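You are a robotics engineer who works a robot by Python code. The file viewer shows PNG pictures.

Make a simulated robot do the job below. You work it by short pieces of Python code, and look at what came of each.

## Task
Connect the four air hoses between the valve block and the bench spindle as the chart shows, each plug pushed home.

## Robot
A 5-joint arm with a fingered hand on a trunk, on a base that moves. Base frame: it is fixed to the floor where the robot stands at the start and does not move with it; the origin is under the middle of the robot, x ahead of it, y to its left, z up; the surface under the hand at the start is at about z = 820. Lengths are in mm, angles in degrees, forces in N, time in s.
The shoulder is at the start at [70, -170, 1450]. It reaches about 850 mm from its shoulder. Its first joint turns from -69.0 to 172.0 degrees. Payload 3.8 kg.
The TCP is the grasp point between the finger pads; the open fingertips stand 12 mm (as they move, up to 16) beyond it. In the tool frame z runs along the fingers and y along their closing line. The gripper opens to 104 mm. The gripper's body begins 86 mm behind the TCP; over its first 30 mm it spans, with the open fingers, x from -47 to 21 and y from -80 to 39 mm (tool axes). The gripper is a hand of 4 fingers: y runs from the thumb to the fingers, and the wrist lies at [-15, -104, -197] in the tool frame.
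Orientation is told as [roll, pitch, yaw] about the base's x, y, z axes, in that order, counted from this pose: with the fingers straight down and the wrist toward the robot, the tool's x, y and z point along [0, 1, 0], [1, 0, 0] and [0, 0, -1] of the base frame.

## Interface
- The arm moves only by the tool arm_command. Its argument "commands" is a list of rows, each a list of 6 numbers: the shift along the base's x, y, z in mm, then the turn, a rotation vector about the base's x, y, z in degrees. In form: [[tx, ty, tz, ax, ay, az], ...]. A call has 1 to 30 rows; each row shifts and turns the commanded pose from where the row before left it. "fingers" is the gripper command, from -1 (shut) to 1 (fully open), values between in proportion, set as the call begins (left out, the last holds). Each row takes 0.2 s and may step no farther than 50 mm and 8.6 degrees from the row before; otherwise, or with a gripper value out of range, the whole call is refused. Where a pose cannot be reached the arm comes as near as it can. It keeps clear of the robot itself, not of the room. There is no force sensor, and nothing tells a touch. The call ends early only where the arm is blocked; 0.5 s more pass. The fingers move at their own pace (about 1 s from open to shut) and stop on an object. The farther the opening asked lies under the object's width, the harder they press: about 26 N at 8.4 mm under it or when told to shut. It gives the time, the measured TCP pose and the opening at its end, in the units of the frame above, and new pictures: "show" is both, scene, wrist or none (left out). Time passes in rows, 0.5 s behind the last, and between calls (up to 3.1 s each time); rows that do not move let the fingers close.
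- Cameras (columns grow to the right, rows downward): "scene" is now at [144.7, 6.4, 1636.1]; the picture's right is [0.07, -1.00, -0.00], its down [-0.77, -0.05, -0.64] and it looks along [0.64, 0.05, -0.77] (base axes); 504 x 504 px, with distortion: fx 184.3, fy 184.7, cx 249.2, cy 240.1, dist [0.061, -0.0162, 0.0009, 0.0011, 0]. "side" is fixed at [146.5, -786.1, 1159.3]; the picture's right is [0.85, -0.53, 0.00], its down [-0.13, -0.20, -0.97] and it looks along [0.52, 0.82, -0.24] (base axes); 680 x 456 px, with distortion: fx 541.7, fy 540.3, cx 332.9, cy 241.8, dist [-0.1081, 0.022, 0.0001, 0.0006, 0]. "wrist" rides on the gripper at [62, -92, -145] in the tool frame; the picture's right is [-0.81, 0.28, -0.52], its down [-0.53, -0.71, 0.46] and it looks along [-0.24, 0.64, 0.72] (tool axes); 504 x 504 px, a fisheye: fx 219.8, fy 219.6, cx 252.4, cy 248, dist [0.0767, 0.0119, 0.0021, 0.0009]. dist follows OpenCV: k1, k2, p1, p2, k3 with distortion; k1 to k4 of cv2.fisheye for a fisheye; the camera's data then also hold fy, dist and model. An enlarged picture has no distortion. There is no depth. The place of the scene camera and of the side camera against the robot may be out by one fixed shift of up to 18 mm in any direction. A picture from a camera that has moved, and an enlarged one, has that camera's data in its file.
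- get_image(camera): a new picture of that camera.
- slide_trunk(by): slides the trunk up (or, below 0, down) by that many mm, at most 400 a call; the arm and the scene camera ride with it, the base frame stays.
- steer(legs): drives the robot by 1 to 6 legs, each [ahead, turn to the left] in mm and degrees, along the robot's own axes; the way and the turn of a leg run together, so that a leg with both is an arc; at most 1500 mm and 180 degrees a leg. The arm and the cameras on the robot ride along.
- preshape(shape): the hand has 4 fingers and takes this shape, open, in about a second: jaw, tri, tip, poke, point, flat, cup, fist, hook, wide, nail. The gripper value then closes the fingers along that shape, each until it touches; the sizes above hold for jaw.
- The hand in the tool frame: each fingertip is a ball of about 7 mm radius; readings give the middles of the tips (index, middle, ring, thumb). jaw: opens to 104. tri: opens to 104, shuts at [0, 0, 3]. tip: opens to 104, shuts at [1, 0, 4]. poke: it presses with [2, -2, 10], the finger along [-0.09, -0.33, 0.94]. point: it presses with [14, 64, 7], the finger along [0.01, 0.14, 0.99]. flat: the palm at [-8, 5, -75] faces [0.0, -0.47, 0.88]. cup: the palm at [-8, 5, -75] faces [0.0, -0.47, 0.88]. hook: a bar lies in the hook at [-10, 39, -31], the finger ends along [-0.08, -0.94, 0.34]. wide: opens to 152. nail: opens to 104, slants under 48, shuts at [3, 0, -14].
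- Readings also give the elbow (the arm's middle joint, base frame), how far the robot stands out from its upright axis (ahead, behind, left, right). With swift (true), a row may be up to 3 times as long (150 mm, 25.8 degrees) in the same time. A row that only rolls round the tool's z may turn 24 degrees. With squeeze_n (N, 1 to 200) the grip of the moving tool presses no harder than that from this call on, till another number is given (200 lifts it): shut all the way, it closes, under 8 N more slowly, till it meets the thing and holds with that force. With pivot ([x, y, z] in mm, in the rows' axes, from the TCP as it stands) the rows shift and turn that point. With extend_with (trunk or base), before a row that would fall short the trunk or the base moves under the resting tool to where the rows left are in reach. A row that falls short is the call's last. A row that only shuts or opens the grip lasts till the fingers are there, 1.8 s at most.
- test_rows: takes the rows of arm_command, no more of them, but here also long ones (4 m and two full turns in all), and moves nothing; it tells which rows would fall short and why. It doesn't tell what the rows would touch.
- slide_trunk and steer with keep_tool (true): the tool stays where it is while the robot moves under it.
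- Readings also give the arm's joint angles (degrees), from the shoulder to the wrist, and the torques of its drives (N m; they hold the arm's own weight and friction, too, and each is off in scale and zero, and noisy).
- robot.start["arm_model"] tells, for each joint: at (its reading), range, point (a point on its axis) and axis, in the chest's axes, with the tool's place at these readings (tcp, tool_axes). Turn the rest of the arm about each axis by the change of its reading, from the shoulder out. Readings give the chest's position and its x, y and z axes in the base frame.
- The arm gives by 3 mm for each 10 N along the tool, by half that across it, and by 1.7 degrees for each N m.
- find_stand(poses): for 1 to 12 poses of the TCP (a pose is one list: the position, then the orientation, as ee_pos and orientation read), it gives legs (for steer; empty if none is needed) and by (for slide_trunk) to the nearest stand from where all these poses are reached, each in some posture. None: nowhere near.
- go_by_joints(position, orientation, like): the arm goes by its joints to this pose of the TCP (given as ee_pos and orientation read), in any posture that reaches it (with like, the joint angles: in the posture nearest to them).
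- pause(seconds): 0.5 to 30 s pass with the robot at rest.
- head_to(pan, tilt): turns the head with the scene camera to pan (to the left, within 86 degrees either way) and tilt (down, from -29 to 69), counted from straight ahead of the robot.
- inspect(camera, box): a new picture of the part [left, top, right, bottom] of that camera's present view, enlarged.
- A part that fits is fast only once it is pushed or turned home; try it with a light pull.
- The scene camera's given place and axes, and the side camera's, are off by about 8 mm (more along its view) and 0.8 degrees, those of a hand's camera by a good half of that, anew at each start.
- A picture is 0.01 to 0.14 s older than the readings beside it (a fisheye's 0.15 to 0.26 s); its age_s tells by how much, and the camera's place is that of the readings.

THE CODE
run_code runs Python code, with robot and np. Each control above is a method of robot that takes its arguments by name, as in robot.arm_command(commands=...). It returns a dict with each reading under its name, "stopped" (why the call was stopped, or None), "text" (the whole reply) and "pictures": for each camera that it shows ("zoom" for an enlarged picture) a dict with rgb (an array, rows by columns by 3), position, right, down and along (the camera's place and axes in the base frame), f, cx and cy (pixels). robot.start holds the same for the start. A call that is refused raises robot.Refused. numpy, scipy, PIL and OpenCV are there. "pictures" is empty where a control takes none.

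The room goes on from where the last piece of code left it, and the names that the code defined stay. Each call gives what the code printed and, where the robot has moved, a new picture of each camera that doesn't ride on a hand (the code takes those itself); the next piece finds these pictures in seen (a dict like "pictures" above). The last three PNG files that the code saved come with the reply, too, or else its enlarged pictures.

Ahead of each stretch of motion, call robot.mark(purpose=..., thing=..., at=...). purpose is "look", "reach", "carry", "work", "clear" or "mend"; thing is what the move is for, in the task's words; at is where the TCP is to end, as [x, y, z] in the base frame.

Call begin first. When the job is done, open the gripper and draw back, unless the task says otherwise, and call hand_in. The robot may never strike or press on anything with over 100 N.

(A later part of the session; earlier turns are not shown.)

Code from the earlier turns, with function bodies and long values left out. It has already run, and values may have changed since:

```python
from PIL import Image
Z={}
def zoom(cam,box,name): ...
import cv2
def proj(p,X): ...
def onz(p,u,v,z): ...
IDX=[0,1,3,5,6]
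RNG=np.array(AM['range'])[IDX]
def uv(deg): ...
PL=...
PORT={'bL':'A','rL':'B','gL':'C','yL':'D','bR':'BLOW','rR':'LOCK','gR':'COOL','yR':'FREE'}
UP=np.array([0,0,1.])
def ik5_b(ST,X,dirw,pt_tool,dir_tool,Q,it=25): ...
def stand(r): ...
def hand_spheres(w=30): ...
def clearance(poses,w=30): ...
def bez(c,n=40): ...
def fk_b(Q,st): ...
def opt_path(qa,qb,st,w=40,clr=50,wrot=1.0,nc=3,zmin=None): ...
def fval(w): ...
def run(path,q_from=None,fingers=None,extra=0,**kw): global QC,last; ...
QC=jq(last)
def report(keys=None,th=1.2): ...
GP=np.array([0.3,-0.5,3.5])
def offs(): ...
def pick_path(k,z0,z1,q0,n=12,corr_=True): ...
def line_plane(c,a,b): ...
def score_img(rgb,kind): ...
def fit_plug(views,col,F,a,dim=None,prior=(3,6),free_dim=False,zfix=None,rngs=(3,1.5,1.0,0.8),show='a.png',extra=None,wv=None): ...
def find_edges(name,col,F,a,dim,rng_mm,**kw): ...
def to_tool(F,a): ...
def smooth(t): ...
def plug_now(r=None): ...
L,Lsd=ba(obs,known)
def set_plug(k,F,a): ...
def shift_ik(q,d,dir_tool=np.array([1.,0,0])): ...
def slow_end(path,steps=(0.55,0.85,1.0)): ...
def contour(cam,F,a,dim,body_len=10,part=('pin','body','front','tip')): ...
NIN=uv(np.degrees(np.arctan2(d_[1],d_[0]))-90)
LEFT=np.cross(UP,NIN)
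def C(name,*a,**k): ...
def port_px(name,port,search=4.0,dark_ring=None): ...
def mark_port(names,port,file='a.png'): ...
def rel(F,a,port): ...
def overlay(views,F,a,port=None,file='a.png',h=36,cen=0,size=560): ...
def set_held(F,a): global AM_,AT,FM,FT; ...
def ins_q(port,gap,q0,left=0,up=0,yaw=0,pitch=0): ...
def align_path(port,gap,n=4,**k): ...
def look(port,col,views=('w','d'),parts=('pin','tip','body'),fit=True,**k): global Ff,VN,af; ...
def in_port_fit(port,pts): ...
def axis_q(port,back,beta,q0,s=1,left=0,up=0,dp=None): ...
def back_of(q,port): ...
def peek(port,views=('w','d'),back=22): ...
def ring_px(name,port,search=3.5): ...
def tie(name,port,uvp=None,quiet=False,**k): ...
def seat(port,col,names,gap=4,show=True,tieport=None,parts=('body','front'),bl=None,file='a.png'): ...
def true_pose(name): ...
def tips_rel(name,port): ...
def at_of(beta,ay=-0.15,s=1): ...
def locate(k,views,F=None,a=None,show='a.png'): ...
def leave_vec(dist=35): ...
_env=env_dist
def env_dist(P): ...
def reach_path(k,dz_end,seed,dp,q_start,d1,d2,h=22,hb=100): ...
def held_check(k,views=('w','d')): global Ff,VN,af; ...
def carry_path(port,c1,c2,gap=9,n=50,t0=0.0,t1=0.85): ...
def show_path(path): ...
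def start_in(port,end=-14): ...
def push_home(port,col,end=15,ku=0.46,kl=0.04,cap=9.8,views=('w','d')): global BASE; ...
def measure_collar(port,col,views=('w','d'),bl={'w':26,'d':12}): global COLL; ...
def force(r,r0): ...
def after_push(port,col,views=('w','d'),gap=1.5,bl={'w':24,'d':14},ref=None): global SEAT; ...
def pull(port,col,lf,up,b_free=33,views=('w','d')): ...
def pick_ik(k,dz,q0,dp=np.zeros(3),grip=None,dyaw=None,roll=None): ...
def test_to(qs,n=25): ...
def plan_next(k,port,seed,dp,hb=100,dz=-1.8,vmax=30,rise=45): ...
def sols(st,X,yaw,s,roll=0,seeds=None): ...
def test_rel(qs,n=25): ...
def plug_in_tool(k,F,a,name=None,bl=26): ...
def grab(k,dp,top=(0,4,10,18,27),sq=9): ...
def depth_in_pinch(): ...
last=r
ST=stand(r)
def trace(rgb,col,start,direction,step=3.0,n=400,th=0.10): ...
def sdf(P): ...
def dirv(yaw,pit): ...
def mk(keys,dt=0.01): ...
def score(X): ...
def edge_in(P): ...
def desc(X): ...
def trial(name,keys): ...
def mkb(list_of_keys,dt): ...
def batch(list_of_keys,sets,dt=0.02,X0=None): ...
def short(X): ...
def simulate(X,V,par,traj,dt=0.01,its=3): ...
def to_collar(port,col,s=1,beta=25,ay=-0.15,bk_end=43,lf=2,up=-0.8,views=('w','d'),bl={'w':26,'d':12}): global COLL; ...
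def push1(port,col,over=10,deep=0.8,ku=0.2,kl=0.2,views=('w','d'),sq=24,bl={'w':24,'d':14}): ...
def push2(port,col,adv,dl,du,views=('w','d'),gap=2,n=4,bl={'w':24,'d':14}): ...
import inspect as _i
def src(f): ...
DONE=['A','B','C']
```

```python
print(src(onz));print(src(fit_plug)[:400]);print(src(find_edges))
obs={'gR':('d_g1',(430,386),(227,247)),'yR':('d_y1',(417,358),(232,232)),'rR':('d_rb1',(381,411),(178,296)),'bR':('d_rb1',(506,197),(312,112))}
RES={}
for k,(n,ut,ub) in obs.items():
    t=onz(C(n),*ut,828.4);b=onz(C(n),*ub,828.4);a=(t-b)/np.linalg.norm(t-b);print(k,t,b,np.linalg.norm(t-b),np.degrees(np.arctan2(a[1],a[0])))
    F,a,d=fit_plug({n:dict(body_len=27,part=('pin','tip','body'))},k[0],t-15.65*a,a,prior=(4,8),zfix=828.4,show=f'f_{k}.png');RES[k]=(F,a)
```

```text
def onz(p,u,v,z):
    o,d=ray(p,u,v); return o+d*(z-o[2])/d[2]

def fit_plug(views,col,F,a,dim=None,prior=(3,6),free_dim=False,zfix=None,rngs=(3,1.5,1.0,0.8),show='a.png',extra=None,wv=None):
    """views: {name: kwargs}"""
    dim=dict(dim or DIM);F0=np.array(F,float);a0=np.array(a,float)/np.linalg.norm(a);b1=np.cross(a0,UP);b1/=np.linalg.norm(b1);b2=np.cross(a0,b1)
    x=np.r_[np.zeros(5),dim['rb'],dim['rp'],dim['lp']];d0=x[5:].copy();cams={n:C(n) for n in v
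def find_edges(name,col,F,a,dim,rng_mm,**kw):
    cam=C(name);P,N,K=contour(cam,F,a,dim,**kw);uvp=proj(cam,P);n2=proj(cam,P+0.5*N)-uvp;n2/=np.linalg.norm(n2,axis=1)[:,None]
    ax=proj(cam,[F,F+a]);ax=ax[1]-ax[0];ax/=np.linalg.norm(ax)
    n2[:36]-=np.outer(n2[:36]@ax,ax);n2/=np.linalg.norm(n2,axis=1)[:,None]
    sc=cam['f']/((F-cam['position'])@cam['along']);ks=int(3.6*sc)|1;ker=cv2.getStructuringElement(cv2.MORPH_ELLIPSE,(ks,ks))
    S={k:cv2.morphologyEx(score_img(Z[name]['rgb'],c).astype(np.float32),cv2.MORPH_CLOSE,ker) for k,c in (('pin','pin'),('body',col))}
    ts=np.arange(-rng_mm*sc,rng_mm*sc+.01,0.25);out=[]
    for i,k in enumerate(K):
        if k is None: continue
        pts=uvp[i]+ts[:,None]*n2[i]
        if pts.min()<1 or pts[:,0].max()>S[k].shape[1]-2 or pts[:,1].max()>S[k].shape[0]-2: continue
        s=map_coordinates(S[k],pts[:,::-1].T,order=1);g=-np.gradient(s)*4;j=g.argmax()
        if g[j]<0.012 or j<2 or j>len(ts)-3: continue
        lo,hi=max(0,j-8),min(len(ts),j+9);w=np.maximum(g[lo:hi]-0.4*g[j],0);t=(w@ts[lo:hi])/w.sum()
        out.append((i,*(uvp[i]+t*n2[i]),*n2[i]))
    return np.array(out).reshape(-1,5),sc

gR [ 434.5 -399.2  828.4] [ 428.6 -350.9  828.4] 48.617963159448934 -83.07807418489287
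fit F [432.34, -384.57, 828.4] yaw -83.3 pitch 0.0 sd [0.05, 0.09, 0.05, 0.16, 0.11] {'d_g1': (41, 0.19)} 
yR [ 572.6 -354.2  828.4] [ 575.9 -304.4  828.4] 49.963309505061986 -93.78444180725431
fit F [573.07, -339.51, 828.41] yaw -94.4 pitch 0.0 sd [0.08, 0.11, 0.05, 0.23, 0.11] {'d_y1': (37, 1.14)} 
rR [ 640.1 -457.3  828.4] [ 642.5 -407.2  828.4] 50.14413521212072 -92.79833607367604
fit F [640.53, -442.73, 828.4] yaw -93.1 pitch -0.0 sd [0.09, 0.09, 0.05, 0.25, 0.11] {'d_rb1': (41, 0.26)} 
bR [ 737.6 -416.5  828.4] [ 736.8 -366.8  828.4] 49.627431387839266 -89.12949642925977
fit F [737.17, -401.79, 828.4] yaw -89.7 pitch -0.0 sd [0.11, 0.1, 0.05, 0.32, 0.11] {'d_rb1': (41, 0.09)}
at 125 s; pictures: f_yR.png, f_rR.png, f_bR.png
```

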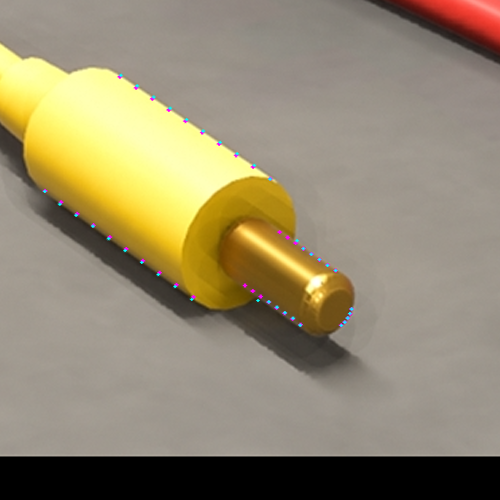

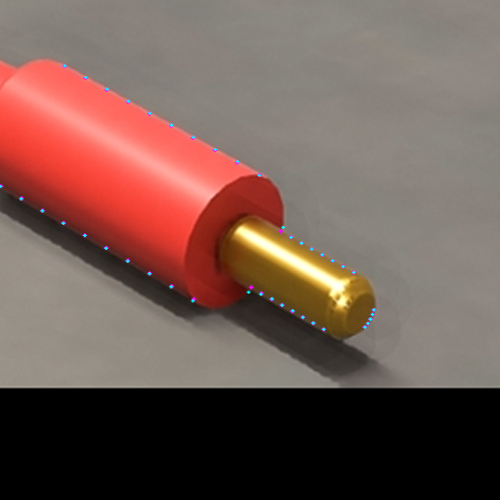

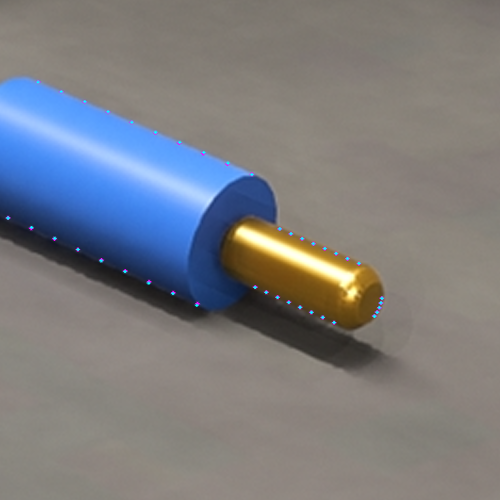

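```python
for k,(F,a) in RES.items(): set_plug(k,F,a)
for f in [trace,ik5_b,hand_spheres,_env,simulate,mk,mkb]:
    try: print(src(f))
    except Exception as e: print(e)
print(robot.start['arm_model'])
zoom('side',[230,215,590,456],'d_all')
```

```text
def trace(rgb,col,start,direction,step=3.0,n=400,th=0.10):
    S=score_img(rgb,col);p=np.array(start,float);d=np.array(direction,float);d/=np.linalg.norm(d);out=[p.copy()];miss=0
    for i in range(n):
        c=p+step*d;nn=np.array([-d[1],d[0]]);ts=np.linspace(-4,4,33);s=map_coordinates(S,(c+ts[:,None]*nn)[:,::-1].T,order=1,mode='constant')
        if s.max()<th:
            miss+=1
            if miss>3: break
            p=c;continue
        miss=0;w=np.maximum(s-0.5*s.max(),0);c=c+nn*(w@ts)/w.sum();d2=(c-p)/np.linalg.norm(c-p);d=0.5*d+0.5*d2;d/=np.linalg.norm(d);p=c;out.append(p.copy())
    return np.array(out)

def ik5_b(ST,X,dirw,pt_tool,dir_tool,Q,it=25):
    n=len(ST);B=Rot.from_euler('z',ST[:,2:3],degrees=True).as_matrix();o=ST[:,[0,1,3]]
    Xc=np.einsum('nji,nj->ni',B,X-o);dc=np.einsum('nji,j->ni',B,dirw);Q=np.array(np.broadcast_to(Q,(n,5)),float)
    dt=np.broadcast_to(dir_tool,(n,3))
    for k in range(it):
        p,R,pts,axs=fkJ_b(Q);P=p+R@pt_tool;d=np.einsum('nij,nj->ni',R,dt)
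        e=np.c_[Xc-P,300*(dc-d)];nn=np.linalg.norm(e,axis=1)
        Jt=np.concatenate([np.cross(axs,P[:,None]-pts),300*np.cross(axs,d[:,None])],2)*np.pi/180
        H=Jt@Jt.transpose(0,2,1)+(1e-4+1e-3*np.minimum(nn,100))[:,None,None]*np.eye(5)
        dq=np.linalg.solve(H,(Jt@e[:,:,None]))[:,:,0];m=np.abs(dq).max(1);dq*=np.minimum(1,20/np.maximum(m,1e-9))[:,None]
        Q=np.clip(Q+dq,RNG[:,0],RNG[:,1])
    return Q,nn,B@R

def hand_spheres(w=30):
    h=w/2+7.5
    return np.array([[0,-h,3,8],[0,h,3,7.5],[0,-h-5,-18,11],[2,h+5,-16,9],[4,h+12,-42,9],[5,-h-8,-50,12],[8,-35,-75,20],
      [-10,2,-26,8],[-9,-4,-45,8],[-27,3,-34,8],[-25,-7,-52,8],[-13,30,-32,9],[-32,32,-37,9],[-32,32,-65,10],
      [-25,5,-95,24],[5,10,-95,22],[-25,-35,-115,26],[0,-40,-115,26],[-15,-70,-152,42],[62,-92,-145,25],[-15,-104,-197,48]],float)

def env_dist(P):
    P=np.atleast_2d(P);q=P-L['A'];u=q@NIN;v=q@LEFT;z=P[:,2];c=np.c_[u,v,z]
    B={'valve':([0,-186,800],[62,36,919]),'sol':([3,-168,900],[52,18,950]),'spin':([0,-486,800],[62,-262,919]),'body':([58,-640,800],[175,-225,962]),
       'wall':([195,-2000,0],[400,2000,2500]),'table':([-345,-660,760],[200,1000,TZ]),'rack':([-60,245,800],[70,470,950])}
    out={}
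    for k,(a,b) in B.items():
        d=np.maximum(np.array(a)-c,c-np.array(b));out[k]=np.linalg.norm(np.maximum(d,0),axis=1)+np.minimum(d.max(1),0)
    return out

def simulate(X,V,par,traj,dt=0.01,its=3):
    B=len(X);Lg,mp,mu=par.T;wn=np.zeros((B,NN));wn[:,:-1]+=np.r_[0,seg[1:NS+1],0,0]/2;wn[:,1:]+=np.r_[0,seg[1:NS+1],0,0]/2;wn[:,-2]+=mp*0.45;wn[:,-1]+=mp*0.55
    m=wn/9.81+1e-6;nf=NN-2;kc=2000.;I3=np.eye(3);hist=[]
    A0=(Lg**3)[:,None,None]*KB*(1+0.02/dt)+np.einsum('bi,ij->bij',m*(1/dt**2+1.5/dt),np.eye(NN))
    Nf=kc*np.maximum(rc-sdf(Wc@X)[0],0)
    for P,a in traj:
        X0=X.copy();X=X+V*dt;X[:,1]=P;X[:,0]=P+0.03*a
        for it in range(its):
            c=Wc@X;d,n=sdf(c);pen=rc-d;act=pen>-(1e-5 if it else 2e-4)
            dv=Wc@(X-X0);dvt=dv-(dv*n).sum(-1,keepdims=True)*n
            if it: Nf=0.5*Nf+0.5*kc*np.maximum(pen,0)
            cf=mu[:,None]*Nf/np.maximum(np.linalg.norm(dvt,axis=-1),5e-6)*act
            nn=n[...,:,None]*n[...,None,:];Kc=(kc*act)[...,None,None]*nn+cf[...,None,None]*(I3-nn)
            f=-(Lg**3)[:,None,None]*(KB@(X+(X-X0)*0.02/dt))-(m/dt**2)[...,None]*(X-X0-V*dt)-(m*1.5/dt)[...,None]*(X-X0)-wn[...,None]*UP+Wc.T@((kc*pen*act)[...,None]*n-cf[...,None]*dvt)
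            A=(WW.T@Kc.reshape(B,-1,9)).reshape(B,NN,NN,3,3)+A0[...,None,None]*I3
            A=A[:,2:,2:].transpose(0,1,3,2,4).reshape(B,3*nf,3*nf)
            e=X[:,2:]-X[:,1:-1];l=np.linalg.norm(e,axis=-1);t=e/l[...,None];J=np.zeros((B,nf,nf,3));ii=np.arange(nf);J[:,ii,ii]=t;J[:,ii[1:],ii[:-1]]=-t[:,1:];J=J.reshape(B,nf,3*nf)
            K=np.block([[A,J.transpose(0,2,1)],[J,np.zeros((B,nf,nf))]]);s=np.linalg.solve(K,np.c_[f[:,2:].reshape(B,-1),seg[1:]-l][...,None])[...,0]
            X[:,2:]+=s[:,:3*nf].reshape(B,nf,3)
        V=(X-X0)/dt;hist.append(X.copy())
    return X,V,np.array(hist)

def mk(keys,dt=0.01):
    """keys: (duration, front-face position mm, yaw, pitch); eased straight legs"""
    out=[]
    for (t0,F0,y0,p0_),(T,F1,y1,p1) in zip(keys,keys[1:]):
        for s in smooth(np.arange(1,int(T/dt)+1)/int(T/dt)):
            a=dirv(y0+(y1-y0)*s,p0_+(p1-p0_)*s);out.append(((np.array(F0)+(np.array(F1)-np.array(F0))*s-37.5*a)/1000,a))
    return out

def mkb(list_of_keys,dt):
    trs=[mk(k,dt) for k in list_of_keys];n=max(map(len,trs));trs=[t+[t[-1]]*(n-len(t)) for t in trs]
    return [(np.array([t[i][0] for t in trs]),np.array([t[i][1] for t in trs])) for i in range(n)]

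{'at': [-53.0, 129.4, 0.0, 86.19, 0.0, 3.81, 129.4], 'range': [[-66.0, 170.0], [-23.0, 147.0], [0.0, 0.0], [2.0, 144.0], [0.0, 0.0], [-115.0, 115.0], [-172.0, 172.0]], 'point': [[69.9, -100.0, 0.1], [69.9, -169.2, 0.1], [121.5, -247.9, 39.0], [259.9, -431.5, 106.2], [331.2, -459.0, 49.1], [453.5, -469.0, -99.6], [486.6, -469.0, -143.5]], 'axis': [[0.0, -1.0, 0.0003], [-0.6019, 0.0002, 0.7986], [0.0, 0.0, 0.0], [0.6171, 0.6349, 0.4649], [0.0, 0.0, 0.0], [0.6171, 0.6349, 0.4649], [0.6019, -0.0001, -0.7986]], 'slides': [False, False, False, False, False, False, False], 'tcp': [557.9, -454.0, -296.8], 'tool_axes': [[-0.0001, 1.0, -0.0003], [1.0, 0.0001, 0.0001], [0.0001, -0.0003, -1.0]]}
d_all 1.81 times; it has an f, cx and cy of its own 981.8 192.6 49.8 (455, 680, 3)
at 125 s; pictures: d_all.png
```

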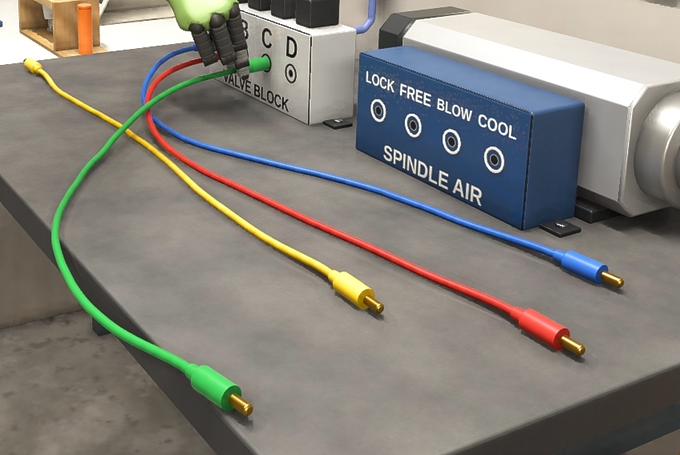

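```python
def topview(name,out='top.png',z=823.6,xr=(380,860),yr=(-520,420),k=1.2):
    xs=np.arange(xr[1],xr[0],-1/k);ys=np.arange(yr[1],yr[0],-1/k);X,Y=np.meshgrid(xs,ys,indexing='ij');P=np.c_[X.ravel(),Y.ravel(),np.full(X.size,z)]
    u=proj(C(name),P).reshape(*X.shape,2).astype(np.float32);im=cv2.remap(Z[name]['rgb'],u[...,0],u[...,1],cv2.INTER_LINEAR)
    for x in range(400,xr[1],100): r=int((xr[1]-x)*k);cv2.line(im,(0,r),(im.shape[1],r),(255,255,255),1);cv2.putText(im,str(x),(2,r-2),0,0.4,(255,255,255))
    for y in range(-500,yr[1],100): c=int((yr[1]-y)*k);cv2.line(im,(c,0),(c,im.shape[0]),(255,255,255),1);cv2.putText(im,str(y),(c+2,12),0,0.4,(255,255,255))
    Image.fromarray(im).save(out)
topview('d_all')
print(IDX,RNG,PORT)
# clearance of the hand to the neighbour plugs against roll gamma (ring-forward and thumb-forward)
def Rhand(beta,gamma,s):
    y=-s*LEFT*np.cos(np.radians(gamma))-UP*np.sin(np.radians(gamma));at=np.array([s*np.cos(np.radians(beta)),0,np.sin(np.radians(beta))]);yt=np.array([0,1.,0])
    return np.c_[NIN,y,np.cross(NIN,y)]@np.c_[at,yt,np.cross(at,yt)].T
D0=list(DONE);DONE=['LOCK','BLOW']
for s in (-1,1):
  for g in (-20,-10,0,10,20,30,40):
    o=[]
    for back,w,be in ((18+5,15,22),(43,21,25),(33,9,25)):
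        R=Rhand(be,g,s);p=L['FREE']-back*NIN-R@GP;c=clearance([(p,R)],w);o.append({k:v[0] for k,v in c.items() if k in('spin','plugLOCK','plugBLOW')})
    print(s,g,o)
DONE=D0
```

```text
[0, 1, 3, 5, 6] [[ -66.  170.]
 [ -23.  147.]
 [   2.  144.]
 [-115.  115.]
 [-172.  172.]] {'bL': 'A', 'rL': 'B', 'gL': 'C', 'yL': 'D', 'bR': 'BLOW', 'rR': 'LOCK', 'gR': 'COOL', 'yR': 'FREE'}
-1 -20 [{'spin': 3.5, 'plugLOCK': 20.9, 'plugBLOW': 9.0}, {'spin': 23.5, 'plugLOCK': 22.8, 'plugBLOW': 10.5}, {'spin': 14.1, 'plugLOCK': 23.5, 'plugBLOW': 16.4}]
-1 -10 [{'spin': 1.3, 'plugLOCK': 19.8, 'plugBLOW': 13.2}, {'spin': 22.6, 'plugLOCK': 21.4, 'plugBLOW': 14.8}, {'spin': 13.0, 'plugLOCK': 22.7, 'plugBLOW': 20.3}]
-1 0 [{'spin': -0.7, 'plugLOCK': 17.6, 'plugBLOW': 17.8}, {'spin': 21.9, 'plugLOCK': 19.4, 'plugBLOW': 19.7}, {'spin': 12.0, 'plugLOCK': 22.3, 'plugBLOW': 22.8}]
-1 10 [{'spin': -0.8, 'plugLOCK': 13.4, 'plugBLOW': 20.2}, {'spin': 21.9, 'plugLOCK': 14.9, 'plugBLOW': 21.9}, {'spin': 11.9, 'plugLOCK': 20.6, 'plugBLOW': 23.2}]
-1 20 [{'spin': -0.8, 'plugLOCK': 9.8, 'plugBLOW': 21.3}, {'spin': 21.9, 'plugLOCK': 11.4, 'plugBLOW': 23.2}, {'spin': 11.9, 'plugLOCK': 12.9, 'plugBLOW': 23.9}]
-1 30 [{'spin': -0.8, 'plugLOCK': 1.6, 'plugBLOW': 22.8}, {'spin': 21.9, 'plugLOCK': 6.0, 'plugBLOW': 25.1}, {'spin': 11.9, 'plugLOCK': 4.5, 'plugBLOW': 25.1}]
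-1 40 [{'spin': -0.8, 'plugLOCK': -6.9, 'plugBLOW': 24.8}, {'spin': 21.9, 'plugLOCK': -2.4, 'plugBLOW': 27.6}, {'spin': 11.9, 'plugLOCK': -3.9, 'plugBLOW': 26.6}]
1 -20 [{'spin': 15.5, 'plugLOCK': 8.9, 'plugBLOW': 20.8}, {'spin': 35.5, 'plugLOCK': 10.5, 'plugBLOW': 22.7}, {'spin': 25.5, 'plugLOCK': 16.4, 'plugBLOW': 26.4}]
1 -10 [{'spin': 15.5, 'plugLOCK': 13.1, 'plugBLOW': 19.7}, {'spin': 35.5, 'plugLOCK': 14.7, 'plugBLOW': 21.3}, {'spin': 25.5, 'plugLOCK': 20.3, 'plugBLOW': 25.6}]
1 0 [{'spin': 15.5, 'plugLOCK': 17.7, 'plugBLOW': 18.3}, {'spin': 35.5, 'plugLOCK': 19.6, 'plugBLOW': 20.1}, {'spin': 25.5, 'plugLOCK': 24.5, 'plugBLOW': 20.1}]
1 10 [{'spin': 15.5, 'plugLOCK': 20.2, 'plugBLOW': 13.1}, {'spin': 35.5, 'plugLOCK': 21.8, 'plugBLOW': 15.4}, {'spin': 25.5, 'plugLOCK': 26.1, 'plugBLOW': 13.1}]
1 20 [{'spin': 15.5, 'plugLOCK': 21.2, 'plugBLOW': 6.0}, {'spin': 35.5, 'plugLOCK': 23.0, 'plugBLOW': 8.5}, {'spin': 25.5, 'plugLOCK': 26.8, 'plugBLOW': 6.4}]
1 30 [{'spin': 15.5, 'plugLOCK': 22.7, 'plugBLOW': -0.3}, {'spin': 35.5, 'plugLOCK': 25.0, 'plugBLOW': 2.1}, {'spin': 25.5, 'plugLOCK': 27.9, 'plugBLOW': 0.7}]
1 40 [{'spin': 15.5, 'plugLOCK': 24.6, 'plugBLOW': -3.5}, {'spin': 35.5, 'plugLOCK': 27.4, 'plugBLOW': -2.2}, {'spin': 25.5, 'plugLOCK': 29.4, 'plugBLOW': -2.5}]
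at 125 s; pictures: top.png
```

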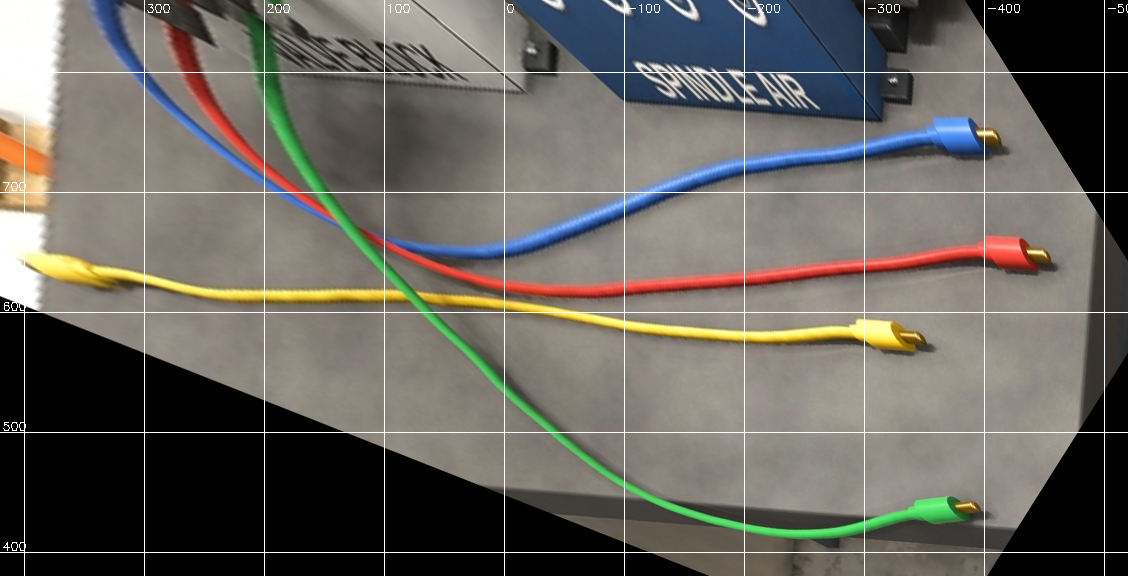

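```python
import itertools,time
def scan2(S,k,s,seedp,seedi,grip=34,dyaw=0):
    tip,yaw=PL[k];a=uv(yaw);X=np.array(tip)-grip*a
    Q,n,R=ik5_b(S,X,uv(yaw-90*s+dyaw),GP,np.array([0,1.,0]),seedp,22)
    at=np.einsum('nji,j->ni',R,a);beta=np.degrees(np.arctan2(at[:,2],s*at[:,0]));beta[n>0.2]=np.nan
    b=np.radians(np.nan_to_num(beta,nan=30))
    Q2,n2,R2=ik5_b(S,L[PORT[k]]-25*NIN,NIN,GP,np.c_[s*np.cos(b),0*b,np.sin(b)],seedi,22)
    y=R2[:,:,1];g=np.degrees(np.arctan2(-y[:,2],-s*(y@LEFT)));g[n2>0.2]=np.nan
    return Q,beta,Q2,g
G=np.array(list(itertools.product(range(0,281,40),range(-350,301,50),range(-60,61,10),range(1120,1481,40))),float)
# chest must stay short of the bench edge unless it is high above it
print(len(G));t=time.time();OUT={}
for k in ('bR','rR','gR','yR'):
    OUT[k]=scan2(G,k,-1,[10,20,70,-40,-40],[10,10,70,-50,-90]);Q,b,Q2,g=OUT[k]
    ok=(b>12)&(b<27)&(np.abs(g)<28)&~((Q[:,1]<-3)&(Q[:,0]<-18))&~((Q2[:,1]<-3)&(Q2[:,0]<-18))
    print(k,ok.sum(),time.time()-t)
    for i in np.where(ok)[0][np.argsort(np.abs(g[ok]))][:8]: print('  ',G[i],'b %.0f g %.0f'%(b[i],g[i]),Q[i].round(0),Q2[i].round(0))
```

```text
14560
bR 92 5.110410213470459
   [ 280.  -50.  -20. 1280.] b 14 g 19 [ 10.  -2. 101. -72. -25.] [  19.  -21.   97. -109. -106.]
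   [ 240.  -50.  -20. 1240.] b 13 g 20 [ 19.  -3.  98. -78. -25.] [  30.  -22.   89. -112. -102.]
   [ 280.  -50.  -30. 1480.] b 14 g 20 [ 21.  -9.  43. -26. -35.] [  23.  -22.   47.  -66. -114.]
   [ 240.  -50.  -20. 1280.] b 13 g 20 [ 17.  -3.  92. -70. -25.] [  27.  -21.   86. -106. -103.]
   [ 280.  -50.  -20. 1320.] b 14 g 20 [  9.  -2.  95. -64. -25.] [  17.  -20.   93. -102. -108.]
   [ 280. -100.  -10. 1280.] b 13 g 20 [  3.   4. 110. -74. -13.] [  17.  -18.  104. -111.  -98.]
   [ 280.    0.  -30. 1360.] b 17 g 21 [ 16.  -7.  76. -52. -36.] [  20.  -22.   79.  -92. -117.]
   [ 240.  -50.  -20. 1320.] b 13 g 21 [ 16.  -3.  86. -62. -25.] [  25.  -20.   81.  -99. -104.]
rR 332 10.312212705612183
   [ 240. -200.   10. 1200.] b 14 g 13 [-14.  28. 141. -96.  23.] [  25.  -21.  106. -112.  -76.]
   [ 280. -100.    0. 1240.] b 21 g 14 [-20.  33. 133. -80.  17.] [  12.  -22.  116. -108.  -94.]
   [ 200. -150.    0. 1240.] b 15 g 14 [ -3.  18. 124. -84.   5.] [  29.  -23.   89. -102.  -84.]
   [ 200. -200.   10. 1160.] b 17 g 14 [  -1.   26.  139. -106.   16.] [  34.  -19.  100. -114.  -75.]
   [ 240. -100.    0. 1200.] b 24 g 15 [ -9.  29. 133. -90.   9.] [  20.  -22.  112. -111.  -93.]
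   [ 280. -100.    0. 1280.] b 19 g 16 [-22.  31. 127. -71.  18.] [  10.  -21.  110. -103.  -93.]
   [ 200. -150.    0. 1280.] b 13 g 16 [ -6.  17. 118. -76.   6.] [ 27. -21.  84. -97. -84.]
   [ 200. -200.   10. 1200.] b 15 g 16 [ -7.  25. 135. -96.  19.] [  31.  -19.   96. -109.  -75.]
gR 62 15.600497961044312
   [ 280. -100.  -20. 1280.] b 22 g 20 [-50.  10. 142. -49. -24.] [  14.  -22.  104. -105. -113.]
   [ 240. -100.  -20. 1280.] b 23 g 21 [-42.   3. 140. -55. -32.] [  20.  -22.   95. -101. -112.]
   [ 280. -150.  -10. 1320.] b 12 g 21 [-56.   8. 136. -41. -13.] [  14.  -17.   99. -104.  -99.]
   [ 240. -150.  -10. 1280.] b 13 g 21 [-49.   5. 143. -55. -17.] [  22.  -18.   95. -107.  -97.]
   [ 280. -100.  -20. 1320.] b 22 g 21 [-49.   8. 134. -42. -27.] [  12.  -21.   99.  -98. -114.]
   [ 200. -100.  -20. 1280.] b 22 g 22 [-34.  -2. 138. -62. -36.] [  27.  -21.   83.  -97. -109.]
   [ 240. -100.  -20. 1320.] b 23 g 22 [-42.   2. 132. -48. -32.] [  18.  -21.   90.  -94. -113.]
   [ 280. -150.  -10. 1360.] b 13 g 22 [-54.   6. 127. -35. -15.] [  12.  -16.   94.  -96. -100.]
yR 88 20.805676460266113
   [ 280.    0.  -20. 1240.] b 17 g 19 [-14.   6. 135. -81. -18.] [  21.  -22.  103. -114. -107.]
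   [ 280.    0.  -20. 1280.] b 17 g 20 [-17.   6. 128. -72. -17.] [  19.  -21.   98. -108. -108.]
   [ 240.    0.  -20. 1240.] b 15 g 20 [ -7.   3. 129. -83. -19.] [  29.  -22.   91. -111. -104.]
   [ 240.    0.  -20. 1280.] b 15 g 20 [-10.   3. 123. -74. -19.] [  26.  -21.   86. -104. -105.]
   [ 280.    0.  -20. 1320.] b 16 g 20 [-18.   5. 121. -64. -17.] [  17.  -20.   93. -101. -109.]
   [ 280.    0.  -30. 1480.] b 17 g 21 [-10.  -5.  81. -32. -34.] [  21.  -22.   50.  -65. -117.]
   [ 240.    0.  -20. 1320.] b 15 g 21 [-11.   3. 116. -66. -19.] [  24.  -20.   81.  -97. -106.]
   [ 200.    0.  -20. 1200.] b 13 g 21 [  3.   1. 128. -92. -20.] [  39.  -22.   80. -111.  -99.]
at 125 s; pictures: none, as the robot has not moved
```

```python
G2=np.array(list(itertools.product(range(0,281,40),range(-350,401,50),range(-90,61,15),range(1120,1481,60))),float)
OUT2={}
for k in ('bR','rR','gR','yR'):
  for sp in ([0,30,80,-90,160],[0,10,80,-90,-140]):
    OUT2[k]=scan2(G2,k,1,sp,[10,30,80,-100,140]);Q,b,Q2,g=OUT2[k]
    ok=(b>5)&(b<30)&(np.abs(g)<28)&~((Q[:,1]<-3)&(Q[:,0]<-18))&~((Q2[:,1]<-3)&(Q2[:,0]<-18))
    print(k,sp,ok.sum(),np.nanmin(b) if np.isfinite(b).any() else None,np.nanmax(b) if np.isfinite(b).any() else None)
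    for i in np.where(ok)[0][np.argsort(np.abs(g[ok]))][:5]: print('  ',G2[i],'b %.0f g %.0f'%(b[i],g[i]),Q[i].round(0),Q2[i].round(0))
```

```text
bR [0, 30, 80, -90, 160] 2 3.2399153999923107 34.72185198709739
   [ 240.  100.   15. 1300.] b 19 g 4 [  43.   38.   21. -102.  165.] [  -5.   38.  110. -103.  120.]
   [ 200.    0.   15. 1300.] b 13 g 15 [  49.   30.   18. -106.  169.] [  10.   24.  104. -110.  112.]
bR [0, 10, 80, -90, -140] 1 -4.722863009827227 119.44888365510104
   [ 160. -100.   30. 1300.] b 30 g 20 [  40.   32.   28. -113. -171.] [  -1.   30.  111. -102.  142.]
rR [0, 30, 80, -90, 160] 2 -16.72736329772243 40.34173186870251
   [ 280.  200.    0. 1240.] b 24 g 15 [  31.   42.   49. -114.  158.] [   6.   25.  120. -109.  106.]
   [ 280.  150.    0. 1300.] b 23 g 23 [  26.   36.   50. -112.  164.] [   2.   18.  115. -100.  108.]
rR [0, 10, 80, -90, -140] 0 -3.442708424738527 128.70307571177176
gR [0, 30, 80, -90, 160] 44 -63.92476858164683 59.48029852220613
   [ 280.  400.  -15. 1300.] b 23 g -0 [ 23.  45.  41. -85. 140.] [ 30.  33.  57. -57.  78.]
   [ 280.  350.  -15. 1360.] b 20 g 6 [ 18.  40.  42. -84. 144.] [ 29.  28.  53. -57.  79.]
   [ 200.  300.    0. 1420.] b 27 g 7 [ 15.  39.  27. -73. 161.] [ 25.  33.  37. -40.  97.]
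   [ 280.  300.  -15. 1360.] b 25 g 7 [  6.  38.  64. -94. 154.] [ 20.  26.  68. -61.  86.]
   [ 240.  350.  -15. 1300.] b 19 g 7 [ 22.  42.  51. -96. 141.] [ 38.  27.  52. -65.  75.]
gR [0, 10, 80, -90, -140] 15 -5.101595714522998 140.2968137189622
   [ 120.   50.   15. 1480.] b 30 g 21 [   0.   24.   53.  -94. -171.] [ 15.  25.  49. -48. 121.]
   [  80.    0.   15. 1420.] b 29 g 23 [   1.   23.   70. -111. -171.] [ 20.  23.  59. -62. 120.]
   [ 120.    0.   15. 1480.] b 27 g 23 [  -1.   20.   60.  -99. -170.] [ 16.  22.  53. -54. 120.]
   [ 160.    0.   15. 1480.] b 28 g 24 [  -8.   20.   67. -100. -167.] [  6.  23.  66. -56. 125.]
   [ 200.    0.   15. 1480.] b 29 g 24 [ -15.   19.   73. -100. -164.] [ -2.  23.  75. -57. 129.]
yR [0, 30, 80, -90, 160] 15 -37.00136663485665 42.32069055251901
   [ 240.  300.    0. 1300.] b 26 g 4 [  26.   40.   45. -106.  164.] [  6.  37.  94. -80. 107.]
   [ 240.  350.    0. 1240.] b 24 g -4 [  33.   46.   40. -107.  155.] [  9.  43.  95. -85. 103.]
   [ 200.  300.    0. 1240.] b 16 g 5 [  40.   42.   36. -111.  152.] [ 24.  34.  86. -96.  91.]
   [ 280.  300.    0. 1360.] b 28 g 6 [ 21.  37.  39. -96. 169.] [ -4.  37.  92. -69. 115.]
   [  80.  200.   15. 1240.] b 21 g 6 [  44.   43.   26. -110.  165.] [ 26.  37.  77. -92. 104.]
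yR [0, 10, 80, -90, -140] 5 -12.621295938371713 125.66952934307902
   [ 160.  100.   15. 1420.] b 29 g 21 [  25.   27.   29.  -97. -172.] [  4.  25.  80. -68. 126.]
   [   0.  -50.   30. 1300.] b 30 g 22 [  45.   31.   19. -111. -167.] [ 26.  29.  70. -84. 129.]
   [ 120.   50.   15. 1360.] b 29 g 24 [  25.   25.   47. -115. -171.] [ 12.  22.  84. -80. 123.]
   [ 160.   50.   15. 1420.] b 29 g 26 [  21.   23.   40. -104. -168.] [  5.  21.  82. -70. 127.]
   [ 200.   50.   15. 1480.] b 27 g 27 [  24.   21.   22.  -88. -167.] [  1.  19.  76. -61. 127.]
at 125 s; pictures: none, as the robot has not moved
```

```python
rng_=np.random.default_rng(1)
def margin(Q): return np.minimum(Q-RNG[:,0],RNG[:,1]-Q)
def rs(n,lo,hi): return rng_.uniform(lo,hi,(n,4))
S=rs(20000,[60,0,-30,1160],[280,420,40,1487]);O3={}
for k in ('bR','rR','gR','yR'):
    Q,b,Q2,g=scan2(S,k,1,[30,38,40,-100,160],[10,30,80,-95,115],dyaw=0);O3[k]=(Q,b,Q2,g)
    m=np.minimum((margin(Q)-[0,0,12,0,0]).min(1),(margin(Q2)-[0,0,12,4,0]).min(1))
    ok=(b>12)&(b<26)&(g>-10)&(g<18)&(m>1);print(k,ok.sum())
    for i in np.where(ok)[0][np.argsort(-m[ok])][:8]: print('  ',S[i].round(0),'b %.0f g %.0f m %.1f'%(b[i],g[i],m[i]),Q[i].round(0),Q2[i].round(0))
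```

```text
bR 7
   [ 242.   57.   11. 1321.] b 13 g 12 m 5.7 [  45.   31.   21. -104.  166.] [   3.   27.  106. -105.  111.]
   [ 274.  146.   14. 1302.] b 26 g 1 m 3.5 [  33.   40.   32. -104.  169.] [-18.  46. 115. -94. 134.]
   [ 235.   20.   11. 1333.] b 13 g 17 m 3.3 [  45.   28.   21. -104.  169.] [   5.   23.  104. -105.  111.]
   [ 271.  139.    9. 1267.] b 18 g 2 m 3.0 [  38.   38.   37. -112.  161.] [  -4.   39.  116. -107.  114.]
   [ 232.  129.   16. 1241.] b 24 g -4 m 2.5 [  38.   43.   36. -112.  166.] [  -8.   47.  117. -107.  126.]
   [ 244.   51.   12. 1321.] b 18 g 13 m 1.9 [  39.   31.   31. -108.  170.] [  -1.   28.  110. -102.  117.]
   [ 232.   40.   13. 1309.] b 18 g 13 m 1.5 [  39.   31.   33. -110.  171.] [   1.   28.  110. -105.  116.]
rR 2
   [ 199.  143.   10. 1268.] b 24 g 16 m 7.0 [  37.   42.   32. -107.  164.] [   9.   26.  108. -104.  115.]
   [ 269.  210.    2. 1241.] b 21 g 12 m 1.3 [  36.   44.   39. -109.  155.] [   8.   28.  116. -110.  105.]
gR 234
   [ 254.  368.  -14. 1312.] b 22 g 4 m 25.1 [ 21.  43.  46. -90. 142.] [ 33.  30.  53. -60.  78.]
   [ 246.  309.  -14. 1379.] b 14 g 13 m 24.0 [ 22.  37.  39. -88. 142.] [ 39.  24.  38. -59.  75.]
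   [ 215.  330.  -11. 1338.] b 22 g 8 m 23.9 [ 19.  40.  46. -91. 147.] [ 35.  28.  47. -58.  81.]
   [ 270.  341.  -14. 1357.] b 23 g 5 m 23.5 [ 14.  40.  48. -87. 149.] [ 26.  28.  57. -56.  83.]
   [ 276.  258.  -15. 1425.] b 15 g 15 m 23.4 [ 12.  32.  49. -88. 149.] [ 28.  20.  50. -60.  79.]
   [ 202.  359.   -7. 1329.] b 25 g 3 m 23.0 [ 22.  44.  37. -85. 149.] [ 34.  33.  43. -51.  84.]
   [ 265.  283.  -13. 1418.] b 18 g 12 m 22.4 [ 14.  35.  43. -84. 150.] [ 28.  23.  48. -56.  82.]
   [ 263.  327.  -11. 1398.] b 22 g 6 m 21.7 [ 16.  39.  37. -79. 150.] [ 26.  29.  48. -51.  85.]
yR 63
   [ 276.  352.   -0. 1312.] b 24 g -1 m 14.1 [ 31.  43.  28. -94. 158.] [  0.  42.  91. -75. 108.]
   [ 215.  247.   -2. 1340.] b 13 g 14 m 13.6 [  38.   33.   28. -101.  158.] [ 20.  24.  78. -87.  92.]
   [ 257.  314.   -4. 1307.] b 19 g 5 m 12.9 [  33.   39.   35. -102.  156.] [ 12.  33.  89. -85.  96.]
   [ 271.  294.   -5. 1336.] b 20 g 8 m 12.2 [  28.   36.   40. -102.  160.] [  9.  30.  90. -81.  98.]
   [ 196.  261.    0. 1310.] b 14 g 10 m 12.2 [  40.   36.   26. -102.  157.] [ 22.  28.  79. -89.  93.]
   [ 232.  222.   -5. 1359.] b 12 g 18 m 10.9 [  33.   29.   36. -104.  160.] [ 20.  20.  79. -87.  90.]
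   [ 254.  314.   -1. 1313.] b 24 g 3 m 10.6 [  28.   40.   38. -101.  161.] [  5.  36.  91. -79. 105.]
   [ 255.  308.   -1. 1319.] b 24 g 4 m 10.3 [  28.   39.   39. -101.  162.] [  6.  35.  91. -79. 104.]
at 125 s; pictures: none, as the robot has not moved
```

```python
def score(S,k,dy,seeds=([30,38,40,-100,160],[10,30,80,-95,115]),b0=21):
    Q,b,Q2,g=scan2(S,k,1,*seeds,dyaw=dy)
    m=np.minimum((margin(Q)-[0,0,14,0,0]).min(1),(margin(Q2)-[0,0,12,4,0]).min(1))
    c=((b-b0)/4)**2+(np.maximum(0,np.abs(g-5)-5)/6)**2+(np.maximum(0,8-m)/3.5)**2+(dy/5)**2
    return np.nan_to_num(c,nan=1e3),Q,b,Q2,g,m
XY=np.array(list(itertools.product(range(160,281,30),range(60,361,30))),float)
HH=np.array(list(itertools.product(range(-14,25,3),range(1220,1421,25))),float)
S=np.c_[np.repeat(XY,len(HH),0),np.tile(HH,(len(XY),1))];print(len(S));SC={}
t=time.time()
for k in ('bR','rR','gR','yR'):
    SC[k]=[score(S,k,dy) for dy in (-5,0,5)]
print(time.time()-t)
CC={k:np.min([v[0] for v in SC[k]],0).reshape(len(XY),len(HH)) for k in SC}
for i,xy in enumerate(XY):
    print(xy,' | '.join('%s %5.1f %3d %4d'%(k,CC[k][i].min(),*HH[CC[k][i].argmin()]) for k in CC))
```

```text
6435
24.989461183547974
[160.  60.] bR 1000.0 -14 1220 | rR   7.3  13 1320 | gR   8.3   1 1420 | yR  22.6   1 1395
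[160.  90.] bR 1000.0 -14 1220 | rR   3.7  13 1270 | gR   6.3   1 1420 | yR  14.7   4 1395
[160. 120.] bR 1000.0 -14 1220 | rR   4.3  13 1245 | gR   3.8  -2 1395 | yR   9.5   4 1370
[160. 150.] bR 1000.0 -14 1220 | rR   7.5  16 1220 | gR   2.6  -2 1395 | yR   5.6   4 1345
[160. 180.] bR 1000.0 -14 1220 | rR 1000.0 -14 1220 | gR   1.3  -5 1370 | yR   3.2   7 1370
[160. 210.] bR 1000.0 -14 1220 | rR 1000.0 -14 1220 | gR   0.8  -2 1420 | yR   1.0   4 1320
[160. 240.] bR 1000.0 -14 1220 | rR 1000.0 -14 1220 | gR   0.5  -5 1370 | yR   1.0   7 1320
[160. 270.] bR 1000.0 -14 1220 | rR 1000.0 -14 1220 | gR   0.2  -5 1370 | yR   0.0   7 1270
[160. 300.] bR 1000.0 -14 1220 | rR 1000.0 -14 1220 | gR   0.2  -8 1295 | yR   2.9  10 1245
[160. 330.] bR 1000.0 -14 1220 | rR 1000.0 -14 1220 | gR   0.2  -8 1270 | yR   6.6  10 1220
[160. 360.] bR 1000.0 -14 1220 | rR 1000.0 -14 1220 | gR   0.6  -8 1220 | yR  32.7  16 1220
[190.  60.] bR   4.6  22 1270 | rR  10.6  13 1370 | gR   8.6  -2 1420 | yR  22.2   1 1420
[190.  90.] bR   4.3  22 1245 | rR   6.4  13 1345 | gR   5.6  -2 1395 | yR  15.7   1 1395
[190. 120.] bR 1000.0 -14 1220 | rR   3.1  13 1320 | gR   3.8  -5 1395 | yR  11.0   1 1370
[190. 150.] bR 1000.0 -14 1220 | rR   3.6  10 1245 | gR   2.4  -5 1395 | yR   6.7   1 1370
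[190. 180.] bR 1000.0 -14 1220 | rR   2.2  13 1245 | gR   1.3  -5 1420 | yR   3.7   4 1395
[190. 210.] bR 1000.0 -14 1220 | rR  11.5  16 1220 | gR   0.7  -5 1420 | yR   1.7   4 1370
[190. 240.] bR 1000.0 -14 1220 | rR 1000.0 -14 1220 | gR   0.3  -5 1420 | yR   0.3   4 1345
[190. 270.] bR 1000.0 -14 1220 | rR 1000.0 -14 1220 | gR   0.1  -8 1370 | yR   0.6   4 1295
[190. 300.] bR 1000.0 -14 1220 | rR 1000.0 -14 1220 | gR   0.3 -11 1320 | yR   1.8   4 1270
[190. 330.] bR 1000.0 -14 1220 | rR 1000.0 -14 1220 | gR   0.3 -11 1295 | yR   2.5   4 1220
[190. 360.] bR 1000.0 -14 1220 | rR 1000.0 -14 1220 | gR   0.0 -11 1245 | yR  11.8  10 1245
[220.  60.] bR   2.0  16 1295 | rR  12.8  10 1395 | gR   8.7  -2 1420 | yR  24.0  -2 1420
[220.  90.] bR   2.7  16 1270 | rR   8.7   7 1345 | gR   6.5  -5 1420 | yR  18.2  -2 1395
[220. 120.] bR   2.8  19 1270 | rR   4.2   7 1320 | gR   3.6  -5 1395 | yR  12.0   1 1420
[220. 150.] bR  10.4  19 1220 | rR   2.6   7 1270 | gR   2.1  -8 1395 | yR   7.8   1 1395
[220. 180.] bR  19.2  22 1220 | rR   2.9   7 1245 | gR   1.1  -8 1395 | yR   4.4   1 1395
[220. 210.] bR 1000.0 -14 1220 | rR   5.1  13 1270 | gR   0.7  -8 1420 | yR   1.9  -2 1345
[220. 240.] bR 1000.0 -14 1220 | rR  11.0  13 1220 | gR   0.3  -8 1420 | yR   0.6   1 1370
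[220. 270.] bR 1000.0 -14 1220 | rR 1000.0 -14 1220 | gR   0.1 -11 1370 | yR   0.4   1 1320
[220. 300.] bR 1000.0 -14 1220 | rR 1000.0 -14 1220 | gR   0.0  -5 1420 | yR   0.0   1 1295
[220. 330.] bR 1000.0 -14 1220 | rR 1000.0 -14 1220 | gR   0.0 -11 1345 | yR   0.1   1 1245
[220. 360.] bR 1000.0 -14 1220 | rR 1000.0 -14 1220 | gR   0.5 -14 1245 | yR   4.6   4 1220
[250.  60.] bR   2.5  13 1345 | rR  14.3   7 1420 | gR   8.7  -5 1420 | yR  28.1  -5 1420
[250.  90.] bR   1.3  13 1320 | rR  10.6   7 1395 | gR   6.0  -5 1420 | yR  17.3  -2 1420
[250. 120.] bR   1.1  13 1295 | rR   6.4   4 1345 | gR   3.9  -8 1395 | yR  11.8  -2 1395
[250. 150.] bR   1.4  16 1270 | rR   3.1   4 1320 | gR   2.4  -8 1395 | yR   7.8  -2 1395
[250. 180.] bR   6.8  16 1245 | rR   1.2   4 1270 | gR   1.2 -11 1395 | yR   4.6  -2 1370
[250. 210.] bR  26.8  19 1220 | rR   2.7   4 1245 | gR   0.6 -11 1395 | yR   2.3  -2 1370
[250. 240.] bR 1000.0 -14 1220 | rR   7.5   7 1220 | gR   0.4 -11 1395 | yR   0.9  -2 1370
[250. 270.] bR 1000.0 -14 1220 | rR  34.5  16 1220 | gR   0.1 -14 1370 | yR   0.0  -2 1345
[250. 300.] bR 1000.0 -14 1220 | rR 1000.0 -14 1220 | gR   0.1 -11 1395 | yR   0.0  -2 1320
[250. 330.] bR 1000.0 -14 1220 | rR 1000.0 -14 1220 | gR   0.0 -14 1345 | yR   0.4  -2 1270
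[250. 360.] bR 1000.0 -14 1220 | rR 1000.0 -14 1220 | gR   0.0 -14 1320 | yR   0.8  -2 1220
[280.  60.] bR   3.6  10 1345 | rR  17.7   1 1395 | gR   9.2  -5 1420 | yR  26.2  -5 1420
[280.  90.] bR   1.5  10 1345 | rR  11.7   4 1420 | gR   5.5  -8 1395 | yR  18.4  -5 1420
[280. 120.] bR   0.4  10 1320 | rR   8.0   4 1395 | gR   3.6 -11 1395 | yR  13.3  -5 1420
[280. 150.] bR   0.3  10 1295 | rR   4.6   1 1345 | gR   2.1 -11 1420 | yR   8.7  -5 1395
[280. 180.] bR   1.5  10 1270 | rR   2.1   1 1295 | gR   1.0 -11 1420 | yR   5.0  -5 1395
[280. 210.] bR   5.6  10 1220 | rR   1.0   4 1295 | gR   0.6 -14 1395 | yR   2.8  -5 1370
[280. 240.] bR  17.2  16 1245 | rR   1.6   4 1245 | gR   0.2 -14 1395 | yR   1.0  -5 1370
[280. 270.] bR 1000.0 -14 1220 | rR   6.6   7 1220 | gR   0.1 -14 1395 | yR   0.1  -2 1395
[280. 300.] bR 1000.0 -14 1220 | rR  29.2  10 1220 | gR   0.0 -14 1395 | yR   0.0  -2 1370
[280. 330.] bR 1000.0 -14 1220 | rR 1000.0 -14 1220 | gR   0.6 -14 1370 | yR   0.2  -5 1295
[280. 360.] bR 1000.0 -14 1220 | rR 1000.0 -14 1220 | gR   1.0 -14 1370 | yR   0.2  -2 1295
at 125 s; pictures: none, as the robot has not moved
```

```python
def table(k,xy,hs,heads,dy=0):
    S=np.array([[*xy,a,h] for h in hs for a in heads],float);c,Q,b,Q2,g,m=score(S,k,dy);m1=(margin(Q)).min(1)
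    print(k,xy,'dyaw',dy,'headings',list(heads))
    for i,h in enumerate(hs): print('  ',h,' '.join('%3.0f/%3.0f/%3.0f |'%(b[j],g[j],m[j]) for j in range(i*len(heads),(i+1)*len(heads))))
xy=(275,175)
table('gR',xy,(1270,1290,1330,1380,1420),range(-24,1,4))
table('bR',xy,(1250,1270,1290,1310),range(2,19,3))
table('bR',xy,(1250,1270,1290,1310),range(2,19,3),4)
table('bR',xy,(1250,1270,1290,1310),range(2,19,3),-4)
table('rR',xy,(1250,1270,1290,1310,1330),range(-4,12,3))
table('rR',xy,(1250,1270,1290,1310,1330),range(-4,12,3),4)
table('yR',xy,(1330,1360,1390,1420),range(-12,4,3))
```

```text
gR (275, 175) dyaw 0 headings [-24, -20, -16, -12, -8, -4, 0]
   1270 nan/ 21/  0 | nan/ 18/  0 | nan/ 15/  0 | nan/ 12/  0 | nan/  9/  0 | nan/  6/  0 | nan/  3/  0 |
   1290 nan/ 21/  0 | nan/ 18/  0 | nan/ 15/  0 | nan/ 13/  0 | nan/ 10/  0 | nan/  7/  0 | nan/  4/  0 |
   1330 nan/ 22/  0 | nan/ 19/  0 | nan/ 17/  0 |  28/ 14/  1 | nan/ 12/  0 | nan/  9/  0 | nan/  7/  0 |
   1380  -1/ 31/  3 |   9/ 24/  5 |  16/ 19/  7 |  23/ 16/  7 | nan/ 14/  0 | nan/ 12/  0 | nan/ 10/  0 |
   1420  -5/nan/ 12 |   5/ 26/ 12 |  13/ 21/ 14 |  19/ 17/ 10 |  25/ 15/  2 | nan/ 14/  0 | nan/ 12/  0 |
bR (275, 175) dyaw 0 headings [2, 5, 8, 11, 14, 17]
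   1250 nan/  5/  0 | nan/  2/  5 | nan/ -0/ -6 |  23/ -5/  5 |  32/ -5/  3 | nan/ -9/  0 |
   1270 nan/  6/  1 | nan/  4/  3 | nan/  1/  7 | nan/ -1/ 11 |  29/ -5/  5 | nan/ -7/  0 |
   1290 nan/  8/  4 | nan/  6/  5 | nan/  3/  7 | nan/  1/  4 | nan/ -2/  5 |  32/ -3/  1 |
   1310 nan/  9/  7 | nan/  7/  8 | nan/  5/  7 | nan/  3/  3 | nan/  1/  3 | nan/ -2/  3 |
bR (275, 175) dyaw 4 headings [2, 5, 8, 11, 14, 17]
   1250 nan/  5/  2 | nan/  2/ -2 | nan/ -0/  7 |  25/ -5/  4 |  33/ -4/  3 | nan/ -9/  0 |
   1270 nan/  6/  1 | nan/  4/  2 | nan/  1/ -5 |  21/ -4/  9 |  31/ -3/  5 | nan/ -7/  0 |
   1290 nan/  8/  5 | nan/  6/  6 | nan/  3/  7 | nan/  1/  8 |  27/ -3/  7 | nan/ -4/  0 |
   1310 nan/  9/  7 | nan/  7/  9 | nan/  5/ 10 | nan/  3/ -4 | nan/  1/ -2 |  31/ -1/  3 |
bR (275, 175) dyaw -4 headings [2, 5, 8, 11, 14, 17]
   1250 nan/  5/  0 | nan/  2/  0 | nan/ -0/ -9 | nan/ -3/  4 |  29/ -7/  3 | nan/ -9/  0 |
   1270 nan/  6/  1 | nan/  4/  2 | nan/  1/  3 | nan/ -1/  3 | nan/ -4/  4 | nan/ -7/  0 |
   1290 nan/  8/  3 | nan/  6/  5 | nan/  3/  4 | nan/  1/  3 | nan/ -2/  5 | nan/ -4/-10 |
   1310 nan/  9/  7 | nan/  7/  5 | nan/  5/  7 | nan/  3/  2 | nan/  1/-14 | nan/ -2/ -2 |
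rR (275, 175) dyaw 0 headings [-4, -1, 2, 5, 8, 11]
   1250  11/nan/ -4 | nan/ 21/  0 | nan/ 18/  0 | nan/ 16/  0 | nan/ 13/  0 | nan/ 10/  0 |
   1270 nan/ 24/  7 |  19/ 19/  3 |  27/ 18/  2 |  34/ 18/  0 | nan/ 14/  0 | nan/ 12/  0 |
   1290 nan/ 24/  3 |  16/ 20/  5 |  25/ 18/  6 |  32/ 18/  1 | nan/ 15/  0 | nan/ 13/  0 |
   1310 nan/ 25/ 10 | nan/ 23/  6 |  22/ 19/ 10 |  30/ 19/  3 | nan/ 17/  0 | nan/ 14/  0 |
   1330 nan/ 25/ 10 | nan/ 23/ 13 | nan/ 22/ 11 |  26/ 18/  6 | nan/ 18/  0 | nan/ 16/  0 |
rR (275, 175) dyaw 4 headings [-4, -1, 2, 5, 8, 11]
   1250 nan/ 23/  0 | nan/ 21/  0 | nan/ 18/  0 | nan/ 16/  0 | nan/ 13/  0 | nan/ 10/  0 |
   1270 nan/ 24/  5 |  20/ 19/  2 |  28/ 18/  2 |  35/ 19/  2 | nan/ 14/  0 | nan/ 12/  0 |
   1290 nan/ 24/  4 |  17/ 20/  5 |  26/ 19/  6 |  33/ 19/  3 | nan/ 15/  0 | nan/ 13/  0 |
   1310 nan/ 25/ -2 | nan/ 23/  5 |  23/ 19/ 11 |  30/ 19/  4 | nan/ 17/  0 | nan/ 14/  0 |
   1330 nan/ 25/ 10 | nan/ 23/ -8 |  19/ 19/ 14 |  28/ 19/  6 | nan/ 18/  0 | nan/ 16/  0 |
yR (275, 175) dyaw 0 headings [-12, -9, -6, -3, 0, 3]
   1330 nan/ 25/  0 | nan/ 23/  0 | nan/ 21/  0 | nan/ 19/  0 | nan/ 17/  0 | nan/ 15/  0 |
   1360 nan/ 25/  0 | nan/ 24/  0 | nan/ 22/  0 | nan/ 20/  0 | nan/ 19/  0 | nan/ 17/  0 |
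   1390   7/ 26/  6 |  12/ 23/  6 |  17/ 21/  3 | nan/ 21/  0 | nan/ 20/  0 | nan/ 18/  0 |
   1420   4/ 27/ 15 |  10/ 24/  9 |  15/ 22/  4 | nan/ 22/  0 | nan/ 21/  0 | nan/ 20/  0 |
at 125 s; pictures: none, as the robot has not moved
```

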